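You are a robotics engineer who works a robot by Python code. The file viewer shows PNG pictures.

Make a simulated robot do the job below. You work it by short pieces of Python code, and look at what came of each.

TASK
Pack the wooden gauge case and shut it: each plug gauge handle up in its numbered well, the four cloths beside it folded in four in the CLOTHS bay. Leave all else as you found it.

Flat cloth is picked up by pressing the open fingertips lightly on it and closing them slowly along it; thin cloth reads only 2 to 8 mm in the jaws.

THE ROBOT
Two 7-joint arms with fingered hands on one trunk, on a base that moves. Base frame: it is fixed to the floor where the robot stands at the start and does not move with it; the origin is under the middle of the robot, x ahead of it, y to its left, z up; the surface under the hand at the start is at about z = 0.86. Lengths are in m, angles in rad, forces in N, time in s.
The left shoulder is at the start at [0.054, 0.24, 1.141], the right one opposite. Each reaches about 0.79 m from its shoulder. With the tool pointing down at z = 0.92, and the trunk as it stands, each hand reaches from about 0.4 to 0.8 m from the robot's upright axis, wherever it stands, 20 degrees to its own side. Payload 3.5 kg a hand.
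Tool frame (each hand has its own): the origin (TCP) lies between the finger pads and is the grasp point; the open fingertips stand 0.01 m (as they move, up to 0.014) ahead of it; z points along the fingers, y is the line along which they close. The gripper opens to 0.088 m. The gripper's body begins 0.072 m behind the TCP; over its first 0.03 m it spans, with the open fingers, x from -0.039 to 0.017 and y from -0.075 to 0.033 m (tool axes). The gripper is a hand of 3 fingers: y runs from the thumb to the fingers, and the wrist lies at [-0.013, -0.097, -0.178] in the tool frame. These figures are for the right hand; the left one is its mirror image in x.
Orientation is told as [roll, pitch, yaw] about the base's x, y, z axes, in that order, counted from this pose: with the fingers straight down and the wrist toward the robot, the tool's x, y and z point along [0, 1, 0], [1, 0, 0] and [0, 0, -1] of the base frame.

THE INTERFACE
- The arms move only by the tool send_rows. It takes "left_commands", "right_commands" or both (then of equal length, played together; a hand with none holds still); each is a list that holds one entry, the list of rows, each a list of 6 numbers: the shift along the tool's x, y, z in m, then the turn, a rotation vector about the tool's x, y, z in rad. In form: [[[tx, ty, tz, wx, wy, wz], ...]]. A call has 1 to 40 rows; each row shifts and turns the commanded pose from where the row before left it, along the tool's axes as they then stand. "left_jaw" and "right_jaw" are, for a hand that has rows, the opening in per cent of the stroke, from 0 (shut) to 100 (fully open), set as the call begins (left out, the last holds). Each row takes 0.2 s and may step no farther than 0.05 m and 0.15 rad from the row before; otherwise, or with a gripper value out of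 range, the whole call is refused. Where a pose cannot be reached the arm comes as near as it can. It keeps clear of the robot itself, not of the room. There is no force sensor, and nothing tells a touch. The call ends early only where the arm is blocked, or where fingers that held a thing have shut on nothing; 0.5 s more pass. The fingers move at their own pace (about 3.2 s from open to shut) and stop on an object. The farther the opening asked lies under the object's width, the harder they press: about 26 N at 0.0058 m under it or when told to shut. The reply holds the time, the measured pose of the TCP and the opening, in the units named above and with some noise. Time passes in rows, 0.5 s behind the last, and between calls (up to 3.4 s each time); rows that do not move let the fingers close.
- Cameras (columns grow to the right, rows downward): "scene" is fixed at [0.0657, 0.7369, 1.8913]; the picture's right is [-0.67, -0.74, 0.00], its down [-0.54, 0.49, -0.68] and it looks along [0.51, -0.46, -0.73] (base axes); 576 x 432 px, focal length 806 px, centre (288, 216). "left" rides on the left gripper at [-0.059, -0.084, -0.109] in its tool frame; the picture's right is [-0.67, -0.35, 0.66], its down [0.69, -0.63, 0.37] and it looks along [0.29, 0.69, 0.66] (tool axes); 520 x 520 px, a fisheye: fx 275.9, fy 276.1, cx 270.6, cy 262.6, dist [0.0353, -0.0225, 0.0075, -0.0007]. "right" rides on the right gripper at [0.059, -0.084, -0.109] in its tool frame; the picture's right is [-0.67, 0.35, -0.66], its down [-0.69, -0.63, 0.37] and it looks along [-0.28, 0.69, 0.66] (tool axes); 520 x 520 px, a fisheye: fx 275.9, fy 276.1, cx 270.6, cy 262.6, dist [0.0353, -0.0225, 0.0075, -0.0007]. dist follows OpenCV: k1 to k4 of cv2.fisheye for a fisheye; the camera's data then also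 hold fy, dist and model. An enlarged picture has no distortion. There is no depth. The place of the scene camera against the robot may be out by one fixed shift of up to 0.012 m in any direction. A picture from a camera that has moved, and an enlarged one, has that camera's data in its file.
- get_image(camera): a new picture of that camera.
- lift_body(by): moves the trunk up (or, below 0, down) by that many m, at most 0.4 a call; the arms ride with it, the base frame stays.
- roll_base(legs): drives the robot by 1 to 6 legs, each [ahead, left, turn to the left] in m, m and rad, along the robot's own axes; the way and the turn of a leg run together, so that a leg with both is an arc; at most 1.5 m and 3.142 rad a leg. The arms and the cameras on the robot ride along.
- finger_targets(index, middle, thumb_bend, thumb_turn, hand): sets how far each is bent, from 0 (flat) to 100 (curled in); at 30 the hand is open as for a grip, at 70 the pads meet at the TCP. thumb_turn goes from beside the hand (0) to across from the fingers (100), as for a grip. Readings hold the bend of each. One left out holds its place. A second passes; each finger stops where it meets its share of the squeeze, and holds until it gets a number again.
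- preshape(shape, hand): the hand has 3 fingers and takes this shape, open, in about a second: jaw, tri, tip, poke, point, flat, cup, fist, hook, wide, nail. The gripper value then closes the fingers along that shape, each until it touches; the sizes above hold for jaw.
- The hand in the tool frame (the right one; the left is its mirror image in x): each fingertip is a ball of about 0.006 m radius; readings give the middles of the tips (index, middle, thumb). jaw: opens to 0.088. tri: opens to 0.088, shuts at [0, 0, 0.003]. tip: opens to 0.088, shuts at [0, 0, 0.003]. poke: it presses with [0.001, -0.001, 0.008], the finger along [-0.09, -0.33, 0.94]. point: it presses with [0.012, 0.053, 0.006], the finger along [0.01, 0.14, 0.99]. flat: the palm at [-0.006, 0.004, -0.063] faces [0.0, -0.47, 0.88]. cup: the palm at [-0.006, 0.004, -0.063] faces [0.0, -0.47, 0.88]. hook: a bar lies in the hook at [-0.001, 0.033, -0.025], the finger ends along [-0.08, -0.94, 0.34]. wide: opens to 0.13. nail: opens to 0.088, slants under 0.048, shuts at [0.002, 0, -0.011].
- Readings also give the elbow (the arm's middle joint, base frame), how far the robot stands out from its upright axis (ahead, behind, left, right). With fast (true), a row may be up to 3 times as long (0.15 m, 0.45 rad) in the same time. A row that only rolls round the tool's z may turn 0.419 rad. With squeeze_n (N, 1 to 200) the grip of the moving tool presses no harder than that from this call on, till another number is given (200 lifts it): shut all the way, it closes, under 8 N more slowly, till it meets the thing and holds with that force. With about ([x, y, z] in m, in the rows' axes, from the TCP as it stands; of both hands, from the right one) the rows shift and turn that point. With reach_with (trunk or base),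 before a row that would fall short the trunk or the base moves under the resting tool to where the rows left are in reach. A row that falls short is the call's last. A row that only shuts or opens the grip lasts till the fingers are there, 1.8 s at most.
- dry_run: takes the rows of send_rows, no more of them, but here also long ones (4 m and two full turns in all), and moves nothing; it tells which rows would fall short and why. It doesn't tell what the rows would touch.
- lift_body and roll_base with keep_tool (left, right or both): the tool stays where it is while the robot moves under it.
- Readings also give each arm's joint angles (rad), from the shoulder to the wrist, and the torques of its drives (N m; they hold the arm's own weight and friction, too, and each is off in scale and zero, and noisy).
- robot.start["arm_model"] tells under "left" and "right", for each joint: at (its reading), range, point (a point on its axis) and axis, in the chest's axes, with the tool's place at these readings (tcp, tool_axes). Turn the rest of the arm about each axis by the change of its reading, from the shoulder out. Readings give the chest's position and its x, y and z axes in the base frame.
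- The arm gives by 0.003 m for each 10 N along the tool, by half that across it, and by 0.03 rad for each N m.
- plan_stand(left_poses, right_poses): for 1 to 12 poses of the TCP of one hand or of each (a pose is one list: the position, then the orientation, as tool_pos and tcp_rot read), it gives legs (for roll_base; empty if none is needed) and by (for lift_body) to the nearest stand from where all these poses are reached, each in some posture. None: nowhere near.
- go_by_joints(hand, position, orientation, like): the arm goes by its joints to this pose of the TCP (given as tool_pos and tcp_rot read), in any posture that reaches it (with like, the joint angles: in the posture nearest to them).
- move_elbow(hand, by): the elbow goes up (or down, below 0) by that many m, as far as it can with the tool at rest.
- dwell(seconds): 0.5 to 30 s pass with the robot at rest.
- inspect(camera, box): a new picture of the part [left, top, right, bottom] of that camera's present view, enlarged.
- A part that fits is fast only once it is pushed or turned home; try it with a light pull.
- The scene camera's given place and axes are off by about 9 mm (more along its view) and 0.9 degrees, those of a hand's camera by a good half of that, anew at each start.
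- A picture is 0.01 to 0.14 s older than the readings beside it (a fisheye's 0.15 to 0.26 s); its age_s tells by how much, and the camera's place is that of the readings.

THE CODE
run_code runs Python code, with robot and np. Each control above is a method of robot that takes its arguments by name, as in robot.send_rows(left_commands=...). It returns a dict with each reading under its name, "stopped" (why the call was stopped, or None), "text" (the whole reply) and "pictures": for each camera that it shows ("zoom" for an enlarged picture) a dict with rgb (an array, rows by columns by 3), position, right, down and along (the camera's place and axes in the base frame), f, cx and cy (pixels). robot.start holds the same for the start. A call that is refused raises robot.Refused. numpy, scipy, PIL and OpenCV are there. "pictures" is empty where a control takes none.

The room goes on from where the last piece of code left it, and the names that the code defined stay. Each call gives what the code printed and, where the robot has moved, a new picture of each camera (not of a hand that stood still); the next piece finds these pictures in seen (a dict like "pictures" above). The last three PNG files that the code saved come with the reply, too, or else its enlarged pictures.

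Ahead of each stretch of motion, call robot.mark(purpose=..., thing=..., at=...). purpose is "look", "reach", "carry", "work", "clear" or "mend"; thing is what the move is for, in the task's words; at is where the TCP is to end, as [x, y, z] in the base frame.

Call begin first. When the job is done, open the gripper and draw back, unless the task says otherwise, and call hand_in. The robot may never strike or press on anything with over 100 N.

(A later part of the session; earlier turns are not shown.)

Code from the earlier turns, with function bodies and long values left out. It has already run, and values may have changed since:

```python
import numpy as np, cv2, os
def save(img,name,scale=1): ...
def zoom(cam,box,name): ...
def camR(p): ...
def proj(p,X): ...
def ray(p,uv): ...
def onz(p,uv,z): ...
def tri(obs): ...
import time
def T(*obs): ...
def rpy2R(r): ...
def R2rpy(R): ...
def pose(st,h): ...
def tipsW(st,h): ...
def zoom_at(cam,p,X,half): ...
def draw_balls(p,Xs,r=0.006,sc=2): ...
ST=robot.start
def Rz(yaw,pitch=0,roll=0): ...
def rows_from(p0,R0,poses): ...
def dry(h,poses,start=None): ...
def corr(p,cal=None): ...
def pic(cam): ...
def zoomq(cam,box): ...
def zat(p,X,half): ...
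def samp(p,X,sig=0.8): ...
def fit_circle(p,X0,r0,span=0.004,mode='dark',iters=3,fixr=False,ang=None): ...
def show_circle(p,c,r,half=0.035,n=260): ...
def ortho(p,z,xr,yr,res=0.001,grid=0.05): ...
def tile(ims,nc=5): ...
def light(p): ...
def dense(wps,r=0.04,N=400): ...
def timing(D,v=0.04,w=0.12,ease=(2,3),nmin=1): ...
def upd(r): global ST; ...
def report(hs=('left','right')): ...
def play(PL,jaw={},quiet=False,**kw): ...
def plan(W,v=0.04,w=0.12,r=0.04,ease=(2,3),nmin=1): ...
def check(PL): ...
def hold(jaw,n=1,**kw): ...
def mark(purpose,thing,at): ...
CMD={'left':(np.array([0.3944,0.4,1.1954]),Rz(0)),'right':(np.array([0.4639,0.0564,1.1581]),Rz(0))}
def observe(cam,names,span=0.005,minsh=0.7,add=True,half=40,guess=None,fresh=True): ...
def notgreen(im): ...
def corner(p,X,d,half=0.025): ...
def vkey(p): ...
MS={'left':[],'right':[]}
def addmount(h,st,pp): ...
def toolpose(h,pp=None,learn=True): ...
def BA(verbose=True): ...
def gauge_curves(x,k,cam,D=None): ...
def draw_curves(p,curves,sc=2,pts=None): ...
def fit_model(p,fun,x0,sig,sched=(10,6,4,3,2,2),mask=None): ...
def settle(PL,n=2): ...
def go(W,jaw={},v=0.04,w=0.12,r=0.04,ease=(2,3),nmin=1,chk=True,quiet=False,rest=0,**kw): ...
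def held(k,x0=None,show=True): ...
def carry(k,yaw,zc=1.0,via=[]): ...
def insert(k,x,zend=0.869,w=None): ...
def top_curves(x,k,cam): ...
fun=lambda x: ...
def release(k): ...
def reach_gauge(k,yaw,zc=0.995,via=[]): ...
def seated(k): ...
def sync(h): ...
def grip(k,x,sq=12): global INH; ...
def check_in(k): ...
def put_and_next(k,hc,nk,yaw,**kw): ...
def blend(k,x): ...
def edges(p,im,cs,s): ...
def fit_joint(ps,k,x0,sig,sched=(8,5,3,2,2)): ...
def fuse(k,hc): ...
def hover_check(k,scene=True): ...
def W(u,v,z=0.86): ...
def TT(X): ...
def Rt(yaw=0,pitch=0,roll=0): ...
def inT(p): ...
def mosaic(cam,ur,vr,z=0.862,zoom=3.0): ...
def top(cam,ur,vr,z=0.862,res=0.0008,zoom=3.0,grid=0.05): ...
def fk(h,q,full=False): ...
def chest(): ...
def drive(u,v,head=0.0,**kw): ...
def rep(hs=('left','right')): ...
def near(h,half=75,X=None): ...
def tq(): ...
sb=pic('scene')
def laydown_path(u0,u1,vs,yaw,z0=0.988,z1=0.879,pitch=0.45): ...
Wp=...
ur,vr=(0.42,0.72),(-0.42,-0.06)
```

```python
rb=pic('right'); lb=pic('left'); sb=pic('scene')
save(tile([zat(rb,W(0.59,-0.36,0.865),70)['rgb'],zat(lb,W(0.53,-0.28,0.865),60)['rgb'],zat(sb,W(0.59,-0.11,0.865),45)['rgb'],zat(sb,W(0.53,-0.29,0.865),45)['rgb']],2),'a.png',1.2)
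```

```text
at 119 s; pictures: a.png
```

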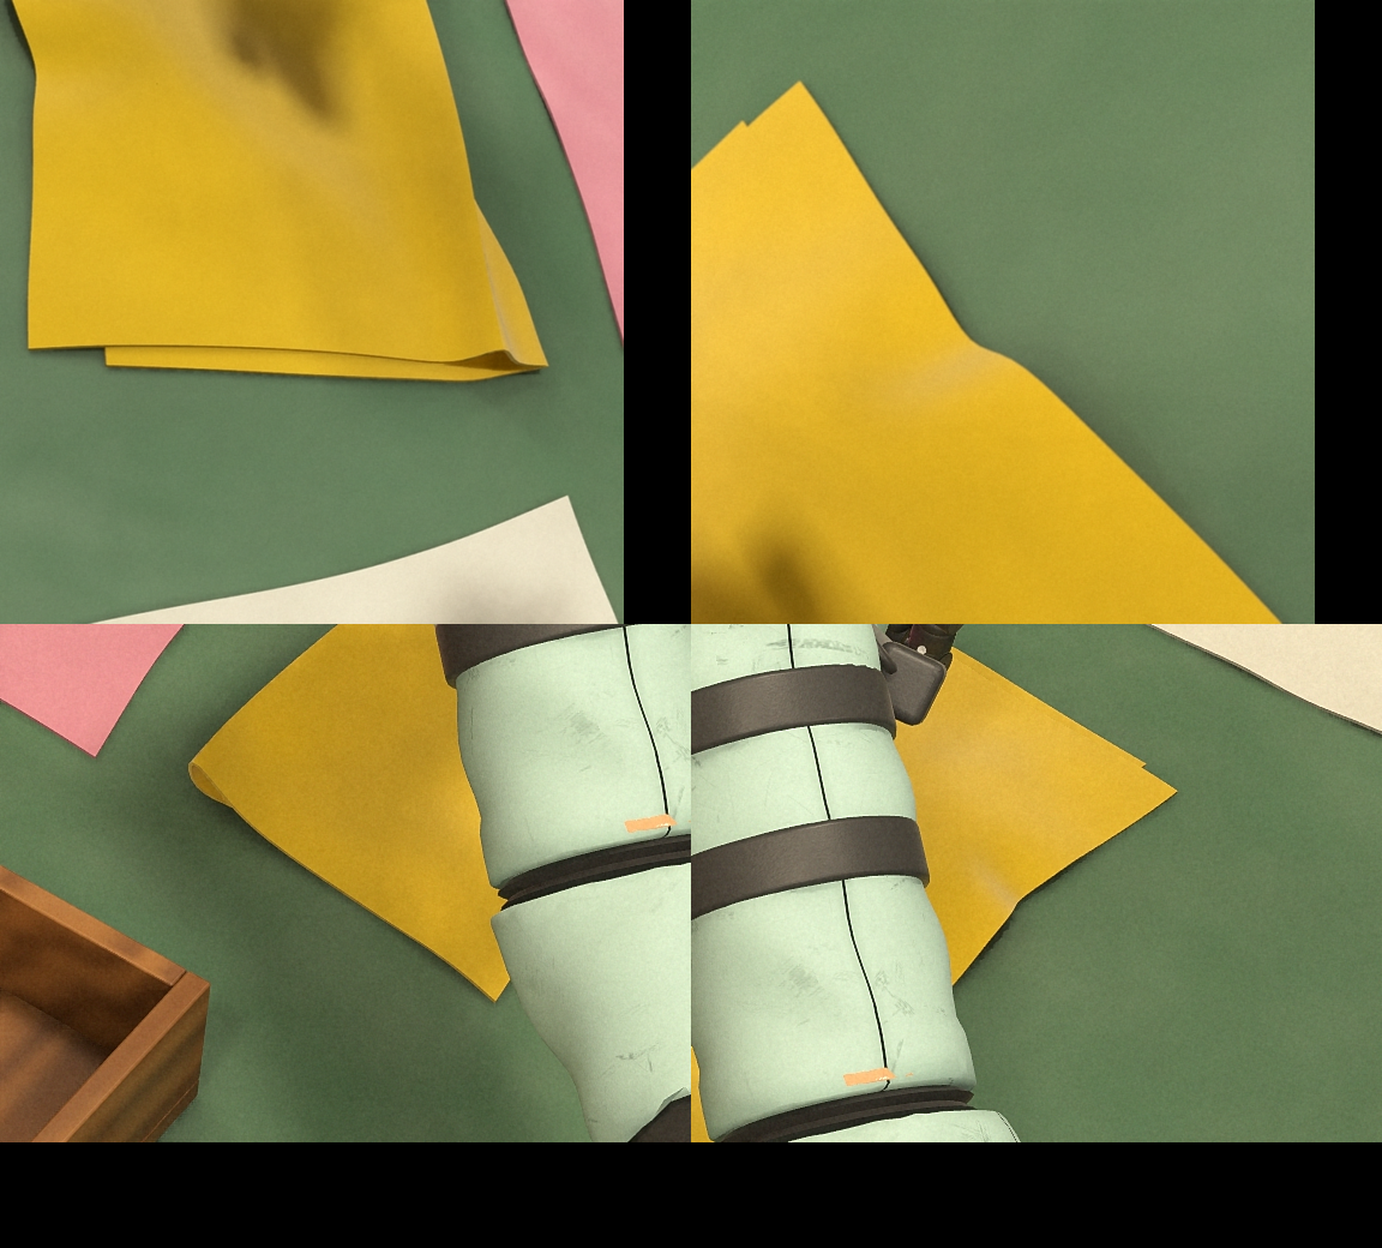

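```python
sync('left')
pl=W(0.595,-0.2365,0.8685); R=Rt(-1.5708-0.055)
mark('reach','yellow cloth',pl)
go({'left':[(pl+[0,0,0.03],R),(pl,R)]},v=0.025,ease=(2,4),jaw={'left':56},rest=1,quiet=True)
print(TT(toolpose('left')[0]).round(4),ST['left_opening'])
hold({'left':0},10,squeeze_n=6,quiet=True); print(TT(toolpose('left')[0]).round(4),ST['left_opening'],ST['left_fingertips'],ST['t'])
save(tile([top('left',ur,vr,res=0.0007),top('right',ur,vr,res=0.0007),top('scene',ur,vr,res=0.0007)]),'a.png')
rb=pic('right'); save(tile([near('left',130)['rgb'],zat(rb,W(0.59,-0.27,0.865),70)['rgb']]),'b.png',1.4)
```

```text
[ 0.5949 -0.2371  0.8703] 0.0475
[ 0.5946 -0.2367  0.8702] 0.001 [[-0.0047, 0.002, 0.003], [0.0107, 0.0027, 0.0029], [0.0009, -0.0115, 0.0016]] 125.2
at 125 s; pictures: scene, left, a.png, b.png
```

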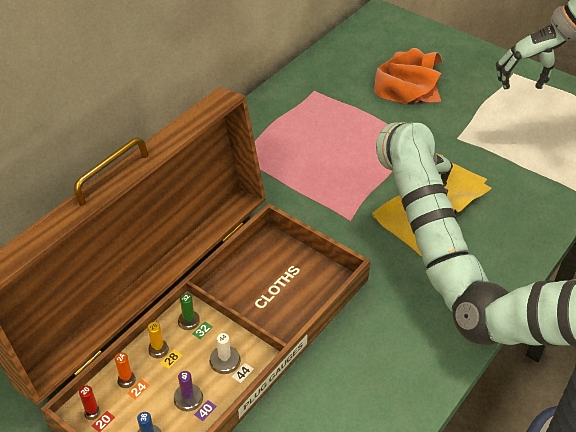

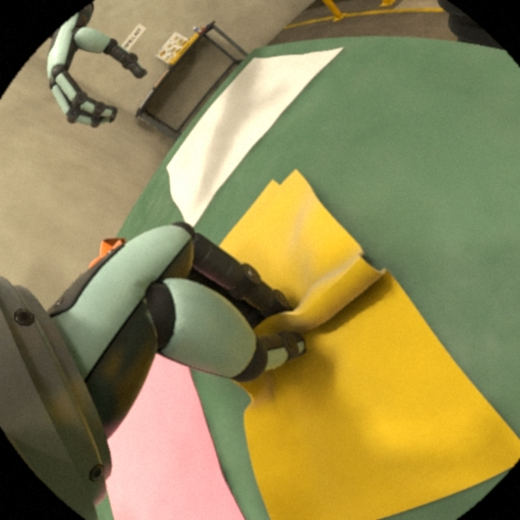

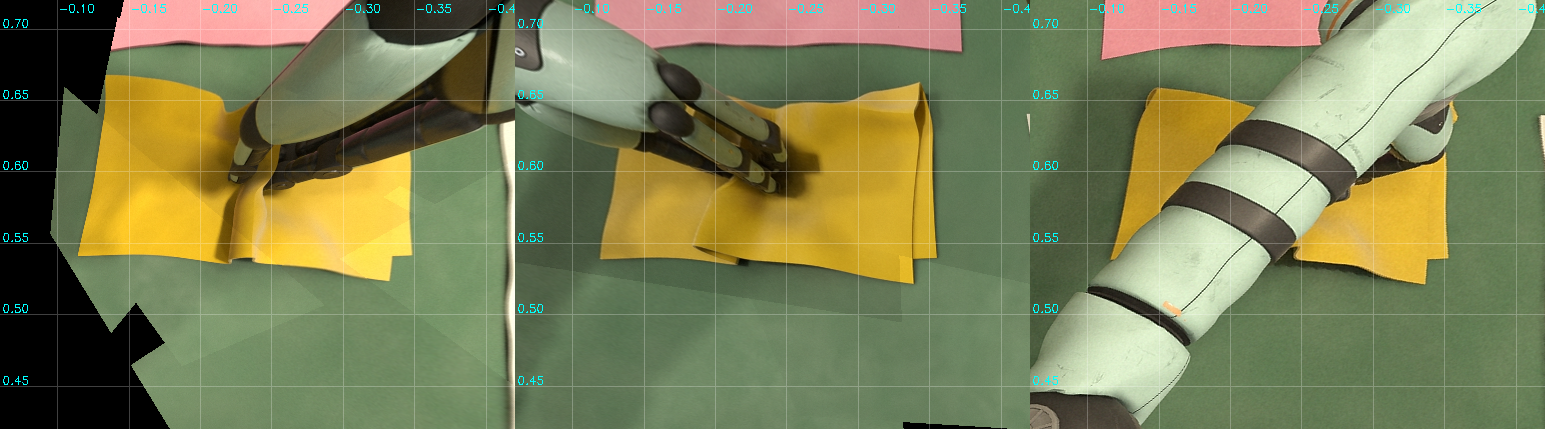

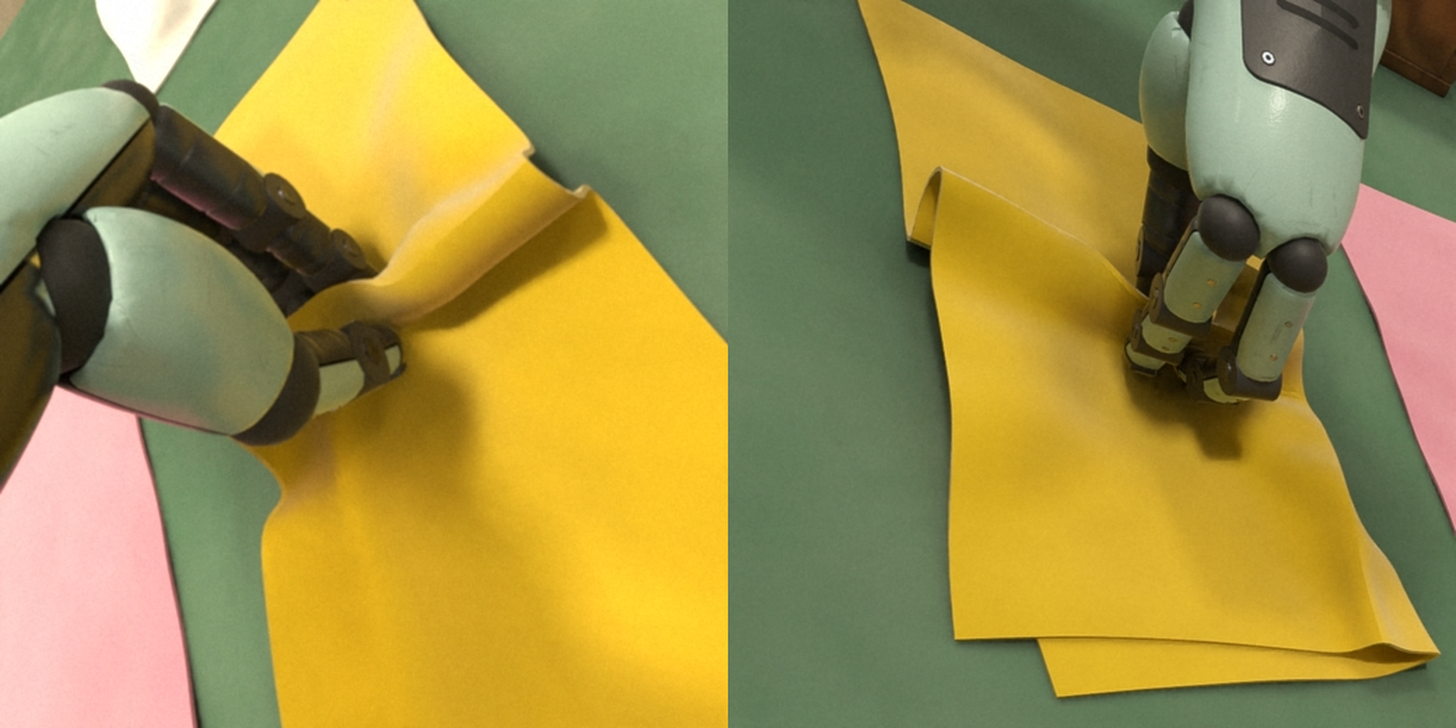

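```python
mark('carry','yellow cloth',CMD['left'][0]+[0,0,0.045])
go({'left':[(CMD['left'][0]+[0,0,0.045],CMD['left'][1])]},v=0.02,rest=1,squeeze_n=12,jaw={'left':0},quiet=True); print(ST['left_opening'],ST['left_fingertips'])
rb=pic('right'); sb=pic('scene'); save(tile([near('left',130)['rgb'],zat(rb,W(0.59,-0.27,0.88),70)['rgb'],zat(sb,W(0.59,-0.24,0.88),70)['rgb']]),'b.png',1.2)
```

```text
0.0 [[-0.0043, 0.0032, 0.004], [0.0104, 0.0014, 0.003], [0.0013, -0.0097, 0.0026]]
at 127 s; pictures: scene, left
```

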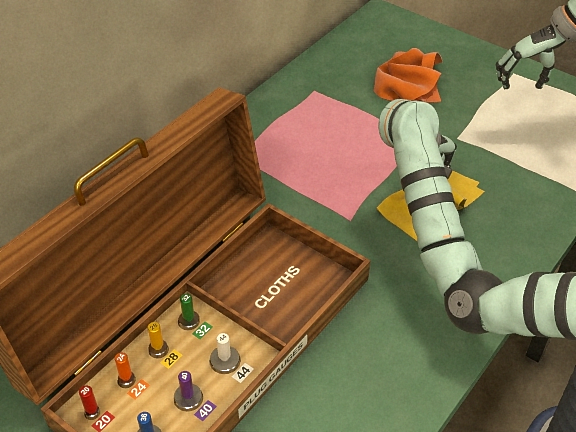

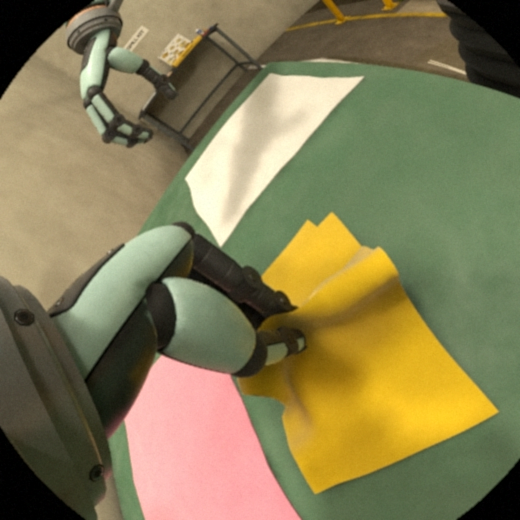

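View /workdir/runs/start0/b.png

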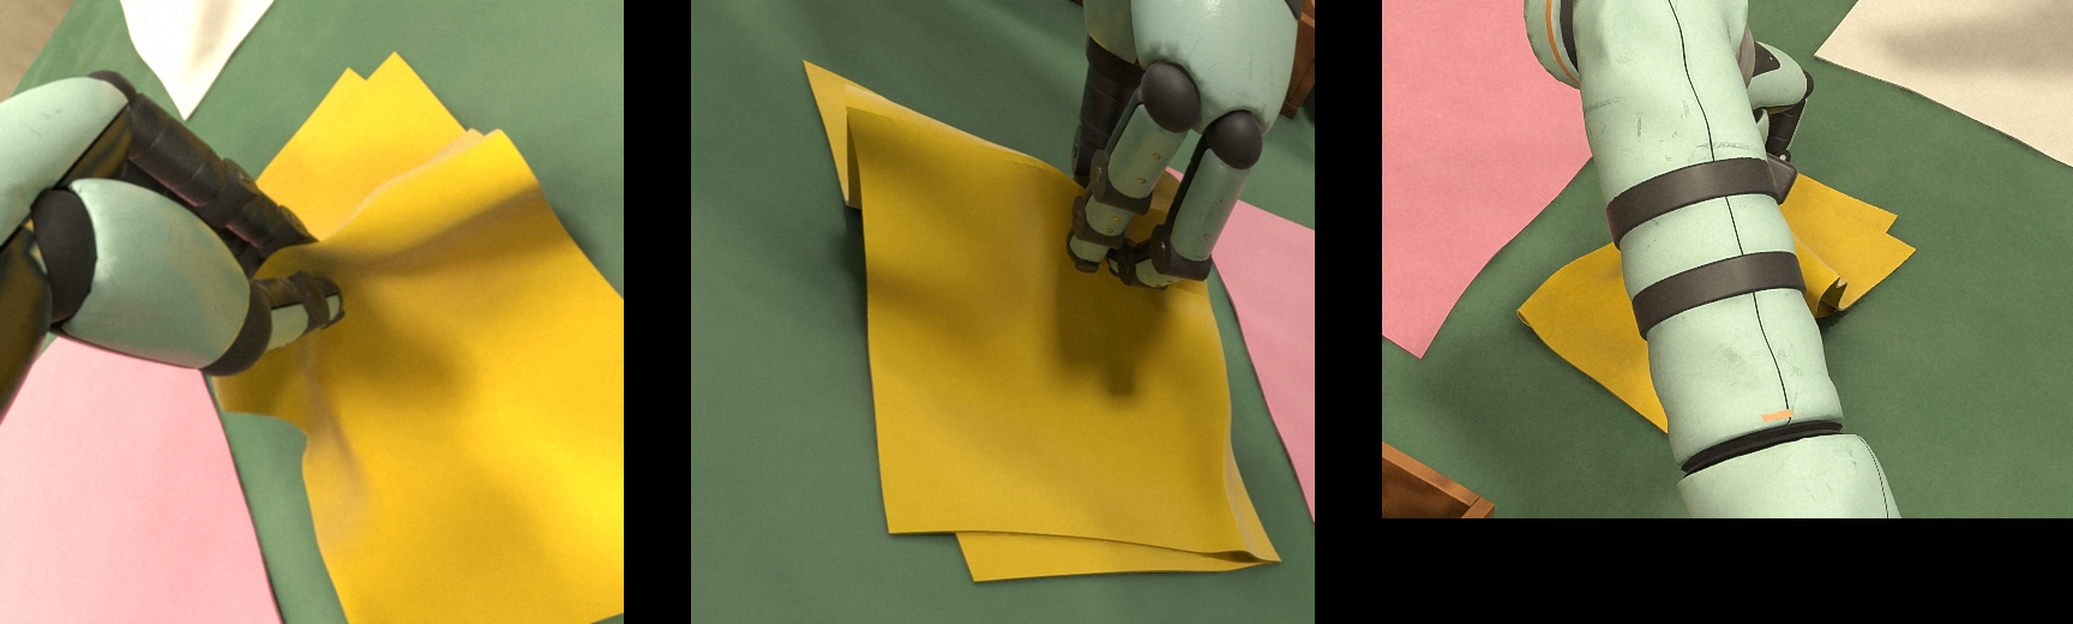

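```python
im1=zoomq('scene',[420,165,516,237])['rgb']; im2=zat(rb,W(0.54,-0.24,0.89),40)['rgb']
def gam(im,g=0.6): return (255*(im/255.)**g).astype(np.uint8)
save(tile([gam(im1),gam(im2)]),'c1.png',1.6)
save(tile([top('left',ur,vr,res=0.0007),top('right',ur,vr,res=0.0007),top('scene',ur,vr,res=0.0007)]),'c2.png')
```

```text
at 128 s; pictures: c1.png, c2.png
```

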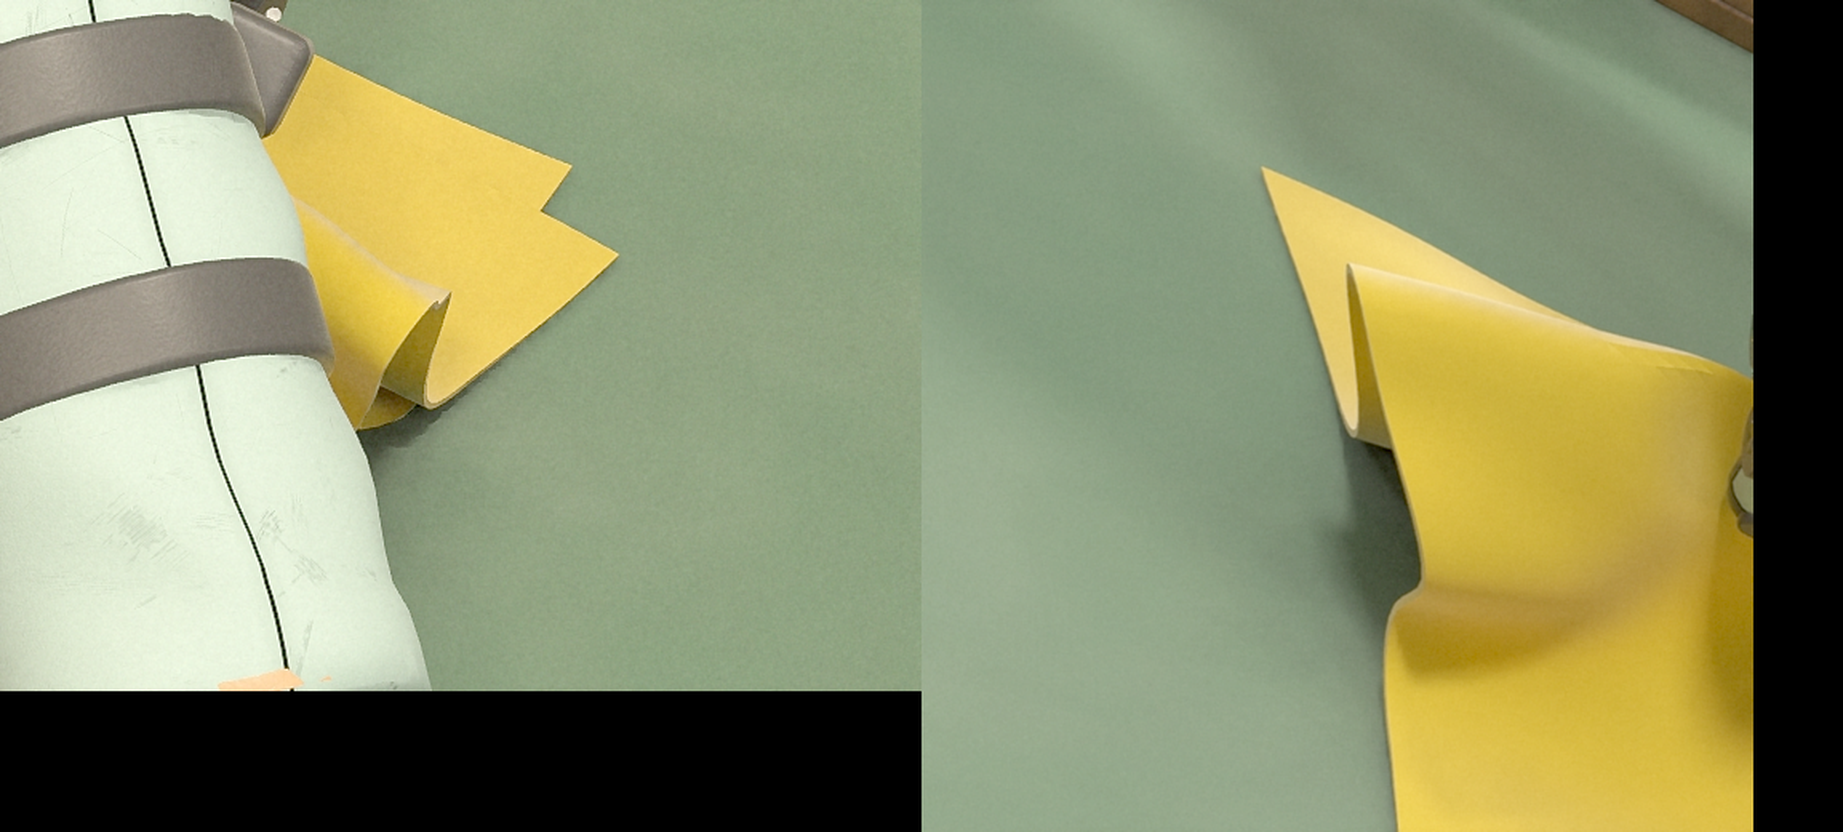

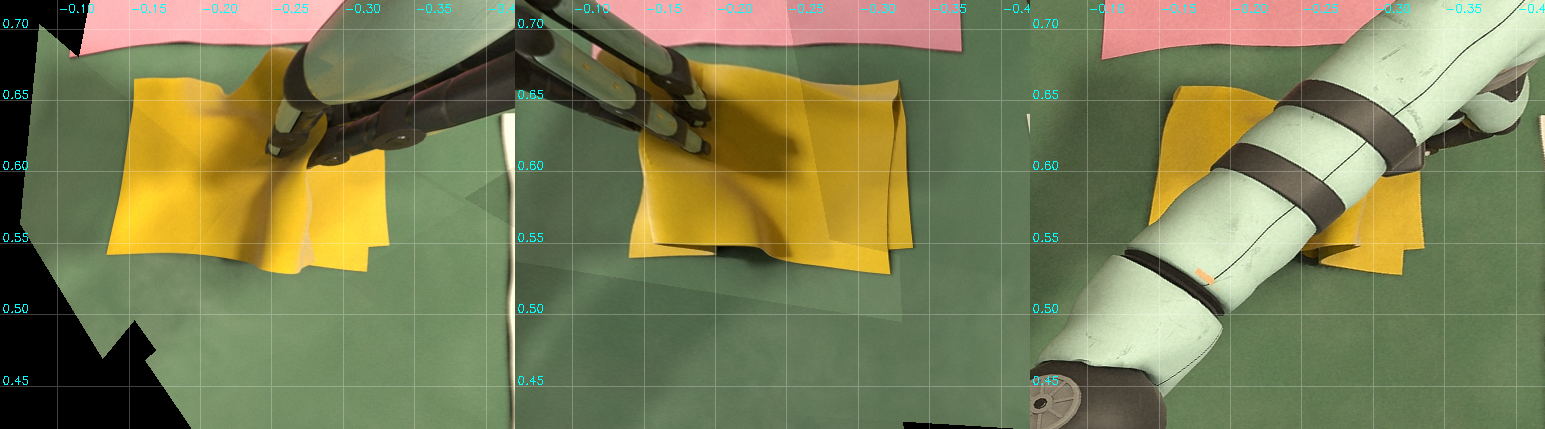

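```python
mark('carry','yellow cloth',np.r_[CMD['left'][0][:2],0.965])
go({'left':[(np.r_[CMD['left'][0][:2],0.965],CMD['left'][1])]},v=0.02,rest=1,quiet=True); print(ST['left_opening'],ST['left_fingertips'])
rb=pic('right'); sb=pic('scene'); save(tile([near('left',130)['rgb'],gam(zat(rb,W(0.59,-0.25,0.91),70)['rgb'],.8),zat(sb,W(0.59,-0.24,0.9),70)['rgb']]),'c3.png',1.2)
```

```text
0.0 [[-0.0043, 0.0032, 0.004], [0.0097, 0.0006, 0.0033], [0.0008, -0.0083, 0.0031]]
at 129 s; pictures: scene, left
```

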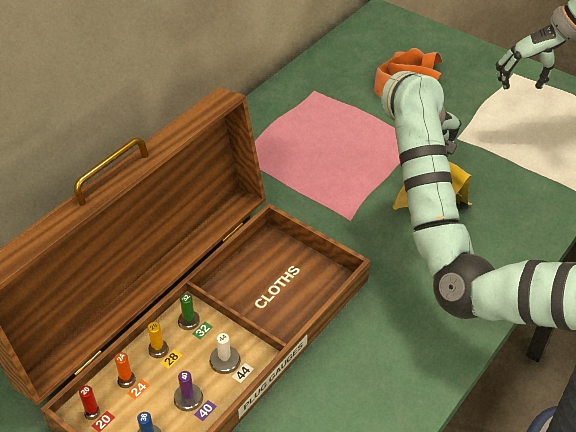

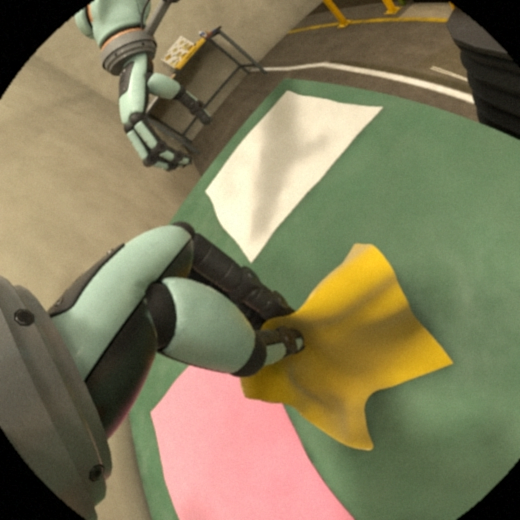

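View /workdir/runs/start0/c3.png

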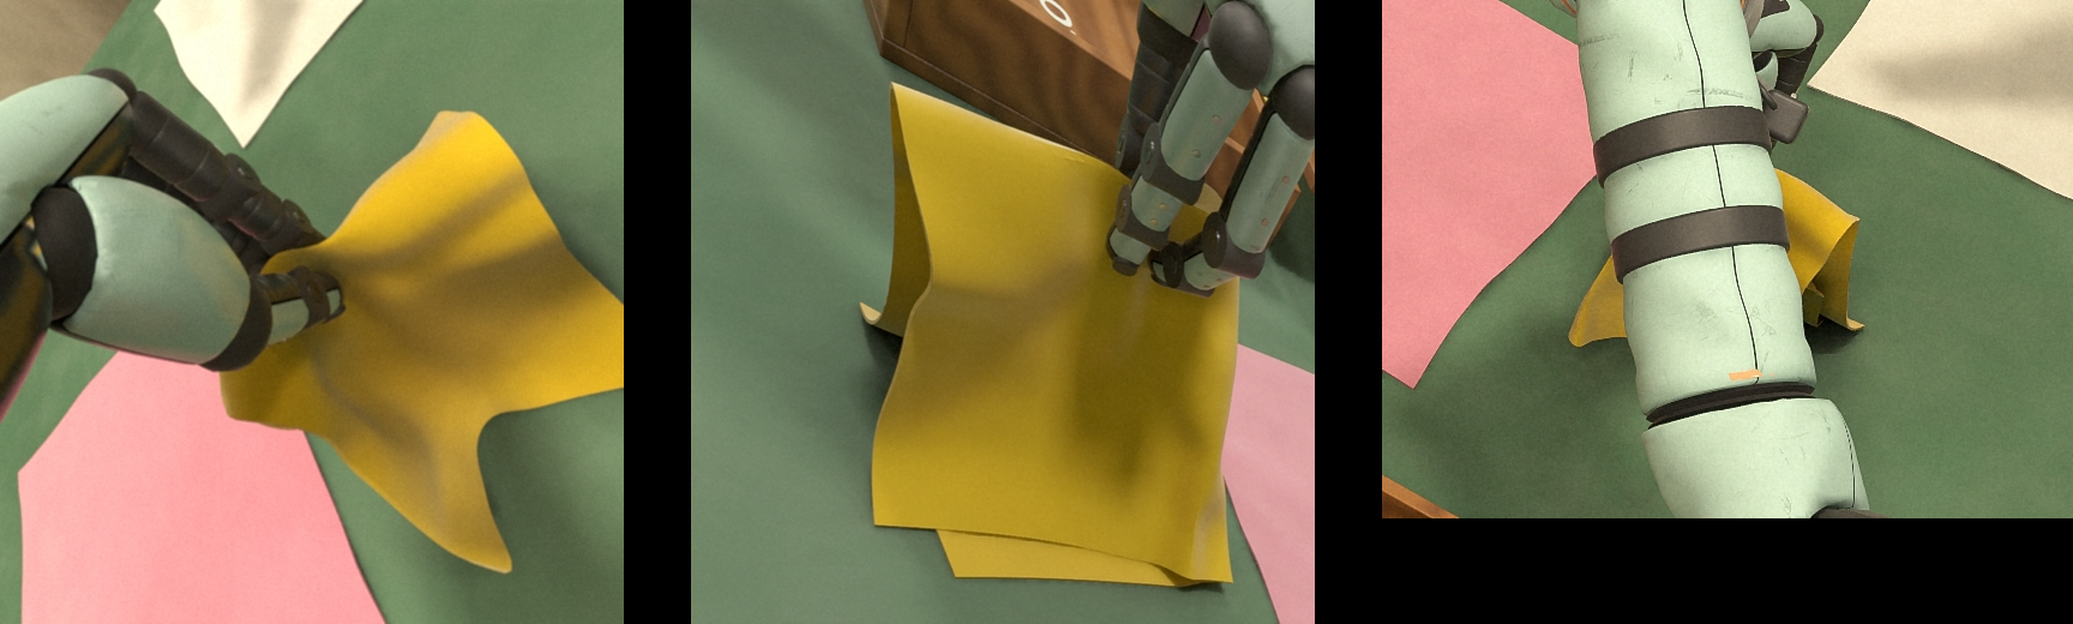

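```python
im1=zoomq('scene',[405,150,501,222])['rgb']; im2=zat(rb,W(0.54,-0.24,0.90),45)['rgb']
save(tile([gam(im1),gam(im2)]),'c1.png',1.6)
```

```text
at 129 s; pictures: c1.png
```

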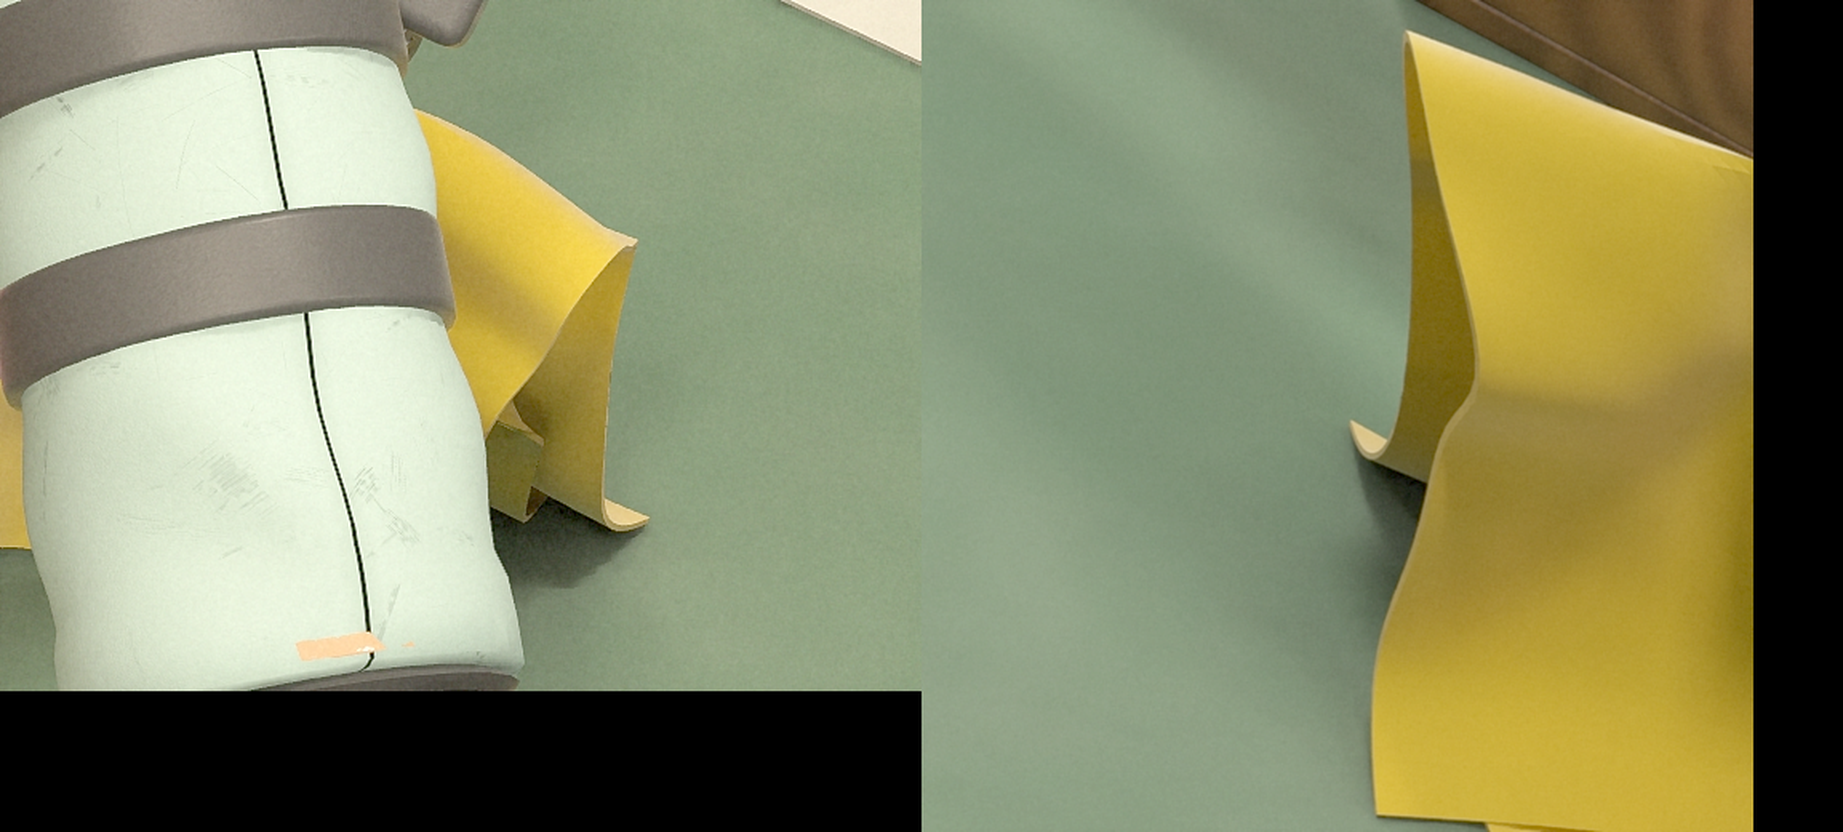

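```python
sync('left')
mark('carry','yellow cloth',W(0.56,-0.22,1.03))
go({'left':[(W(0.595,-0.2365,1.015),CMD['left'][1],0.02),(W(0.56,-0.22,1.03),Rt(-0.35))]},v=0.025,w=0.1,rest=3,quiet=True); rep(['left'])
rb=pic('right'); sb=pic('scene'); save(tile([gam(zat(rb,W(0.56,-0.22,0.97),80)['rgb'],.6),gam(zat(sb,W(0.56,-0.22,0.97),70)['rgb'],0.8)]),'c1.png',1.6)
time.sleep(1)
```

```text
left T [ 0.5593 -0.2208  1.0308] cmd [ 0.56 -0.22  1.03] rpy [-0.002  0.    -0.347] open 0.0 elbowT [0.42 0.07 1.06] q [1.241, 0.613, -0.651, 2.016, 1.628, -2.213, 1.689]
at 133 s; pictures: scene, left, c1.png
```

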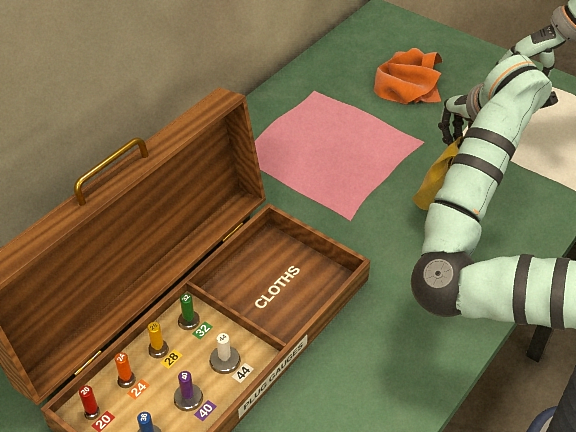

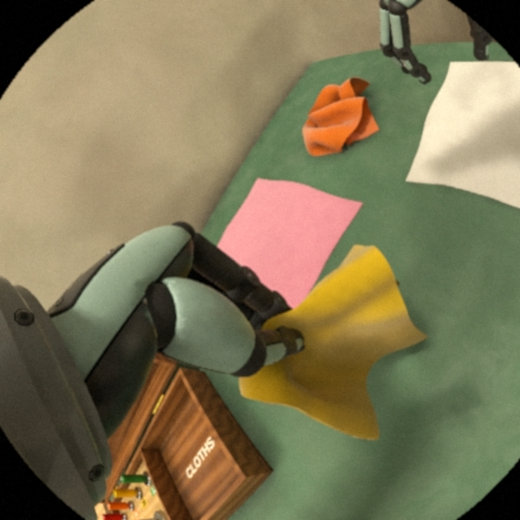

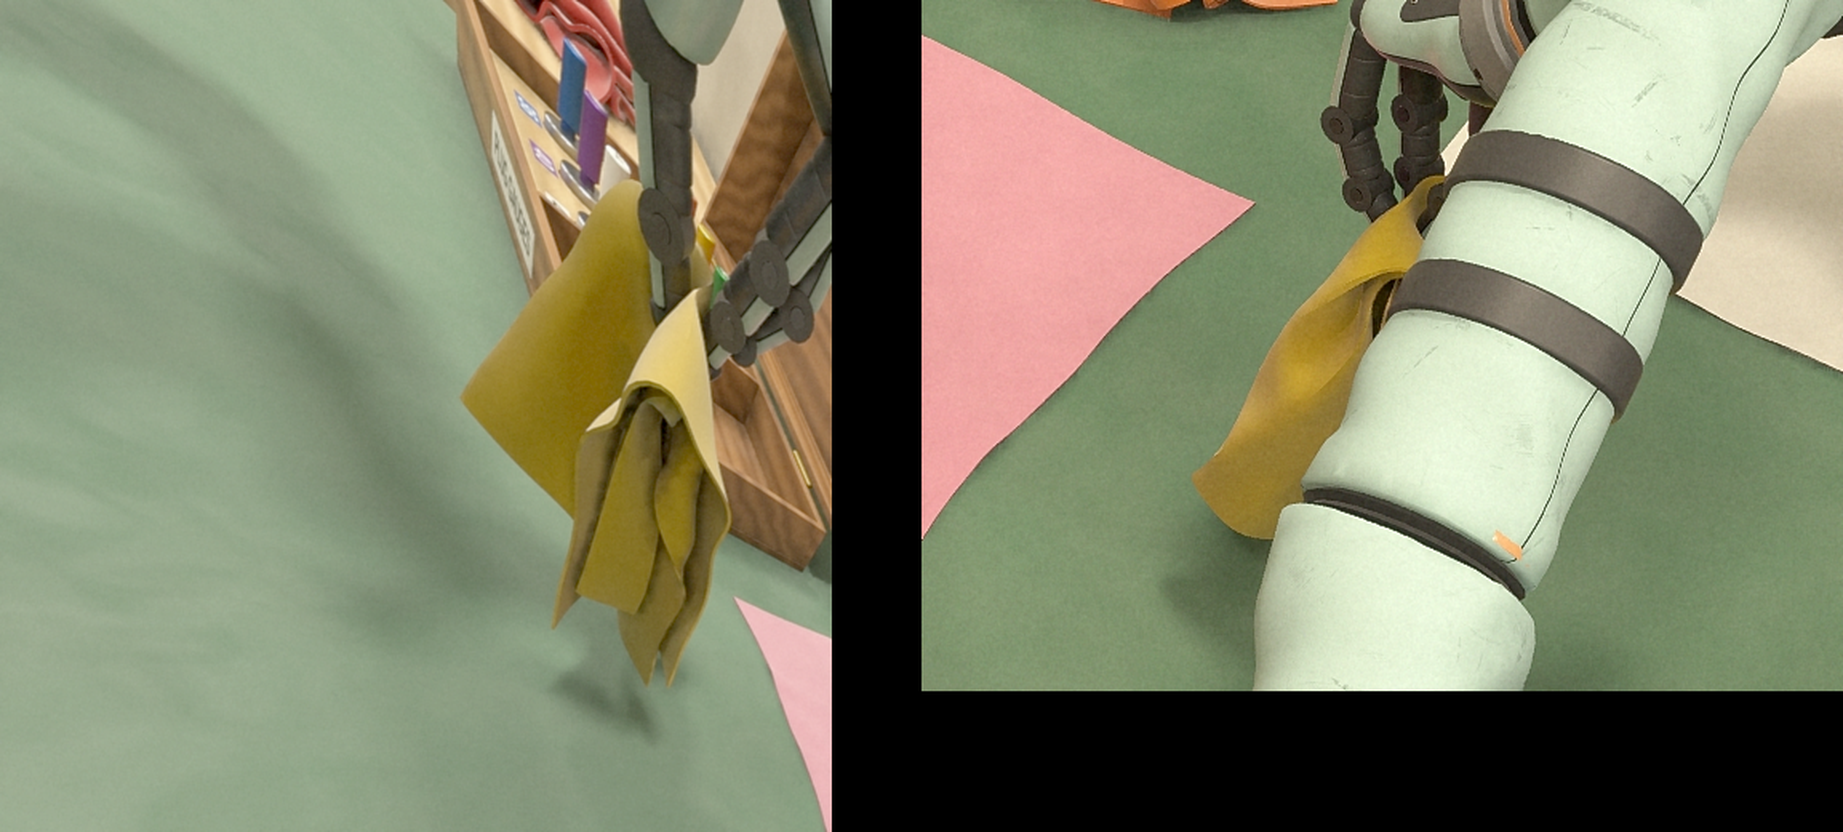

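```python
z=zat(rb,W(0.54,-0.27,0.965),42); save(gam(z['rgb'],.6),'c1.png',2.2)
save(near('left',110,W(0.56,-0.22,0.97))['rgb'],'c2.png',1.6)
```

```text
at 133 s; pictures: c1.png, c2.png
```

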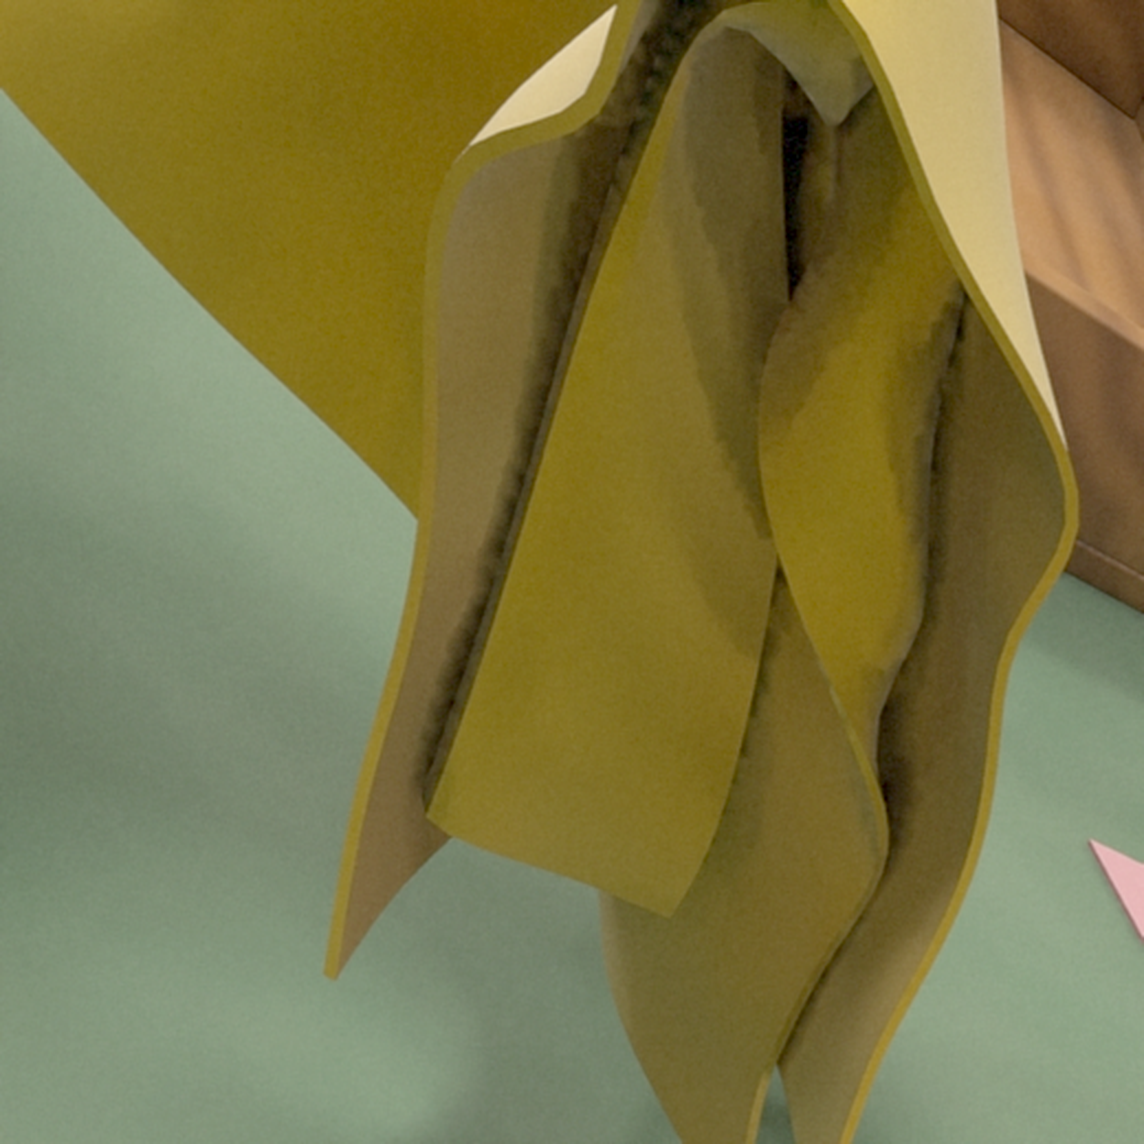

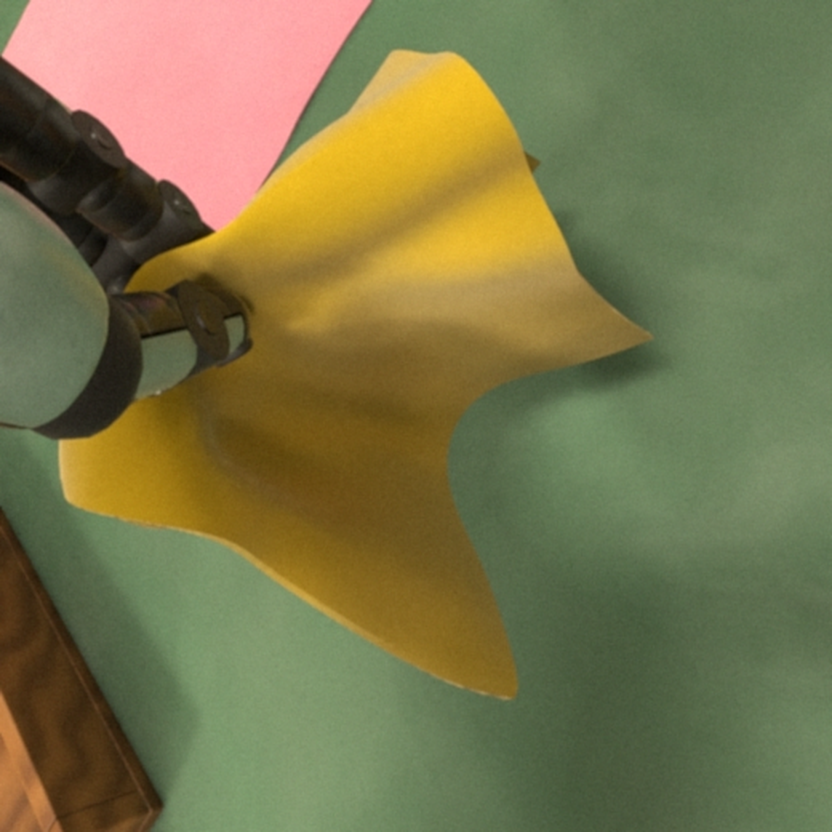

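```python
zr=zat(rb,W(0.56,-0.22,0.97),80); zs=zat(sb,W(0.56,-0.22,0.97),70); zl=near('left',110,W(0.56,-0.22,0.97))
def triT(*obs):
    X,e=tri([(inT(p),np.array(uv)/s) for p,uv,s in obs]); return X.round(3),(np.array(e)*1000).round(1)
print('A crease end',triT((zr,(462,400),1.6),(zl,(515,697),1.6)))
print('A outer corner',triT((zr,(554,628),1.6),(zl,(653,337),1.6)))
print('ridge open end',triT((zr,(650,383),1.6),(zl,(425,52),1.6)))
print('ridge crease end',triT((zr,(632,182),1.6),(zl,(66,497),1.6)))
print('B outer corner',triT((zr,(670,686),1.6),(zl,(538,160),1.6)))
for z in (0.90,0.92,0.94): print(z,onz(inT(zs),np.array([1193-921,478])/1.6,z).round(3))
print(TT(toolpose('left')[0]).round(3))
```

```text
A crease end (array([ 0.499, -0.175,  0.939]), array([0.2, 0.2]))
A outer corner (array([ 0.52 , -0.257,  0.906]), array([0.5, 0.5]))
ridge open end (array([ 0.533, -0.276,  1.03 ]), array([5.6, 5.6]))
ridge crease end (array([ 0.545, -0.18 ,  1.041]), array([3.2, 3.2]))
B outer corner (array([ 0.564, -0.286,  0.914]), array([0.4, 0.4]))
0.9 [ 0.607 -0.19   0.9  ]
0.92 [ 0.598 -0.172  0.92 ]
0.94 [ 0.59  -0.153  0.94 ]
[ 0.559 -0.221  1.031]
at 133 s; pictures: 638_zoom.png, 639_zoom.png, 642_zoom.png
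```

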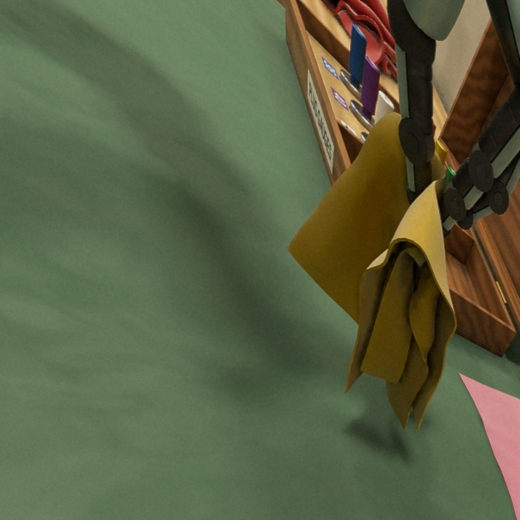

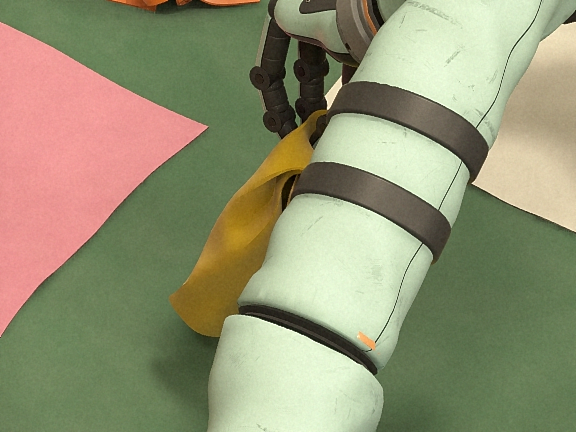

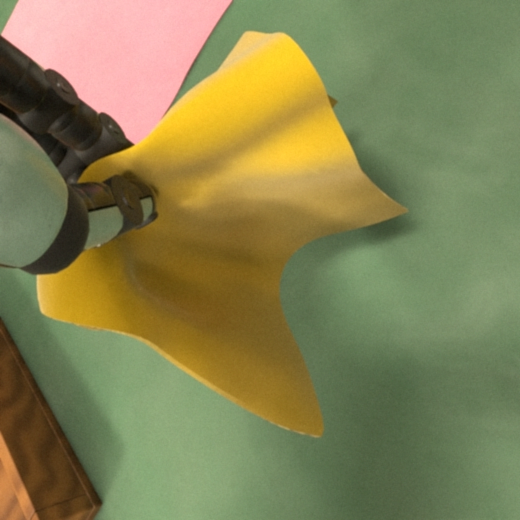

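```python
sync('left'); R=Rt(-1.5708)
mark('mend','yellow cloth',W(0.555,-0.235,0.885))
go({'left':[(W(0.555,-0.265,1.01),R,0.015),(W(0.555,-0.258,0.975),R,0.01),(W(0.555,-0.235,0.94),R,0.01),(W(0.555,-0.235,0.885),R)]},v=0.02,w=0.12,rest=1,quiet=True)
ur,vr=(0.42,0.72),(-0.42,-0.06)
save(tile([top('left',ur,vr,res=0.0007),top('right',ur,vr,res=0.0007),top('scene',ur,vr,res=0.0007)]),'c1.png'); time.sleep(1)
```

```text
at 138 s; pictures: scene, left, c1.png
```

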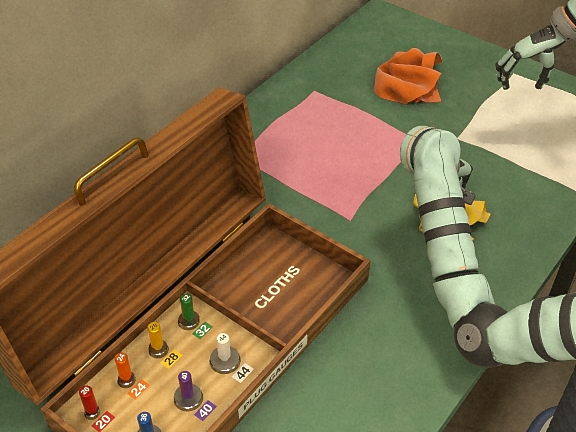

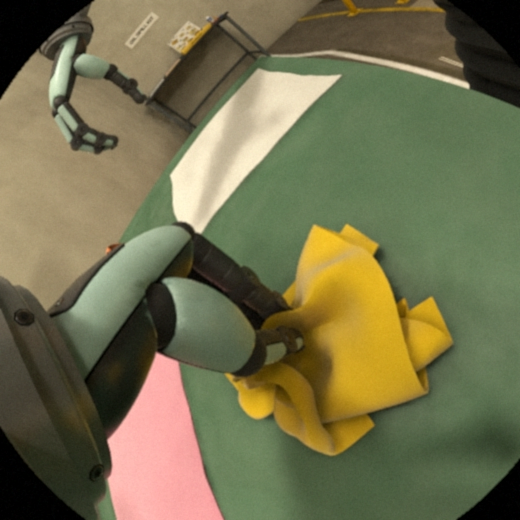

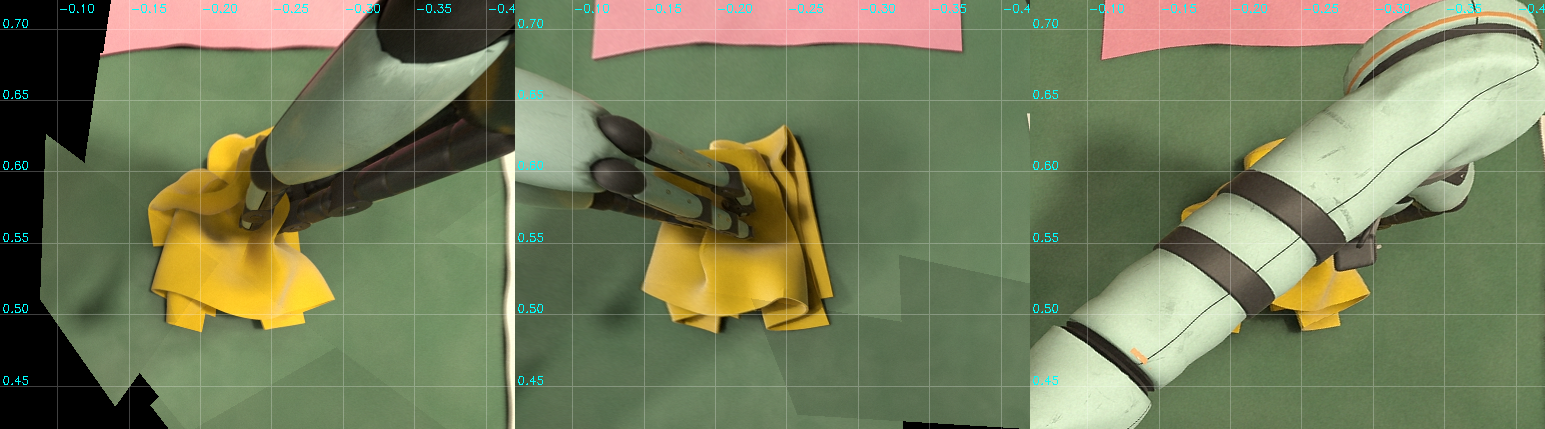

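```python
rb=pic('right'); lb=pic('left')
zl=zat(lb,W(0.56,-0.21,0.87),125); zr=zat(rb,W(0.56,-0.25,0.875),62)
save(gam(zl['rgb'],0.9),'c1.png',2); save(gam(zr['rgb'],0.8),'c2.png',2); time.sleep(1)
```

```text
at 138 s; pictures: c1.png, c2.png
```

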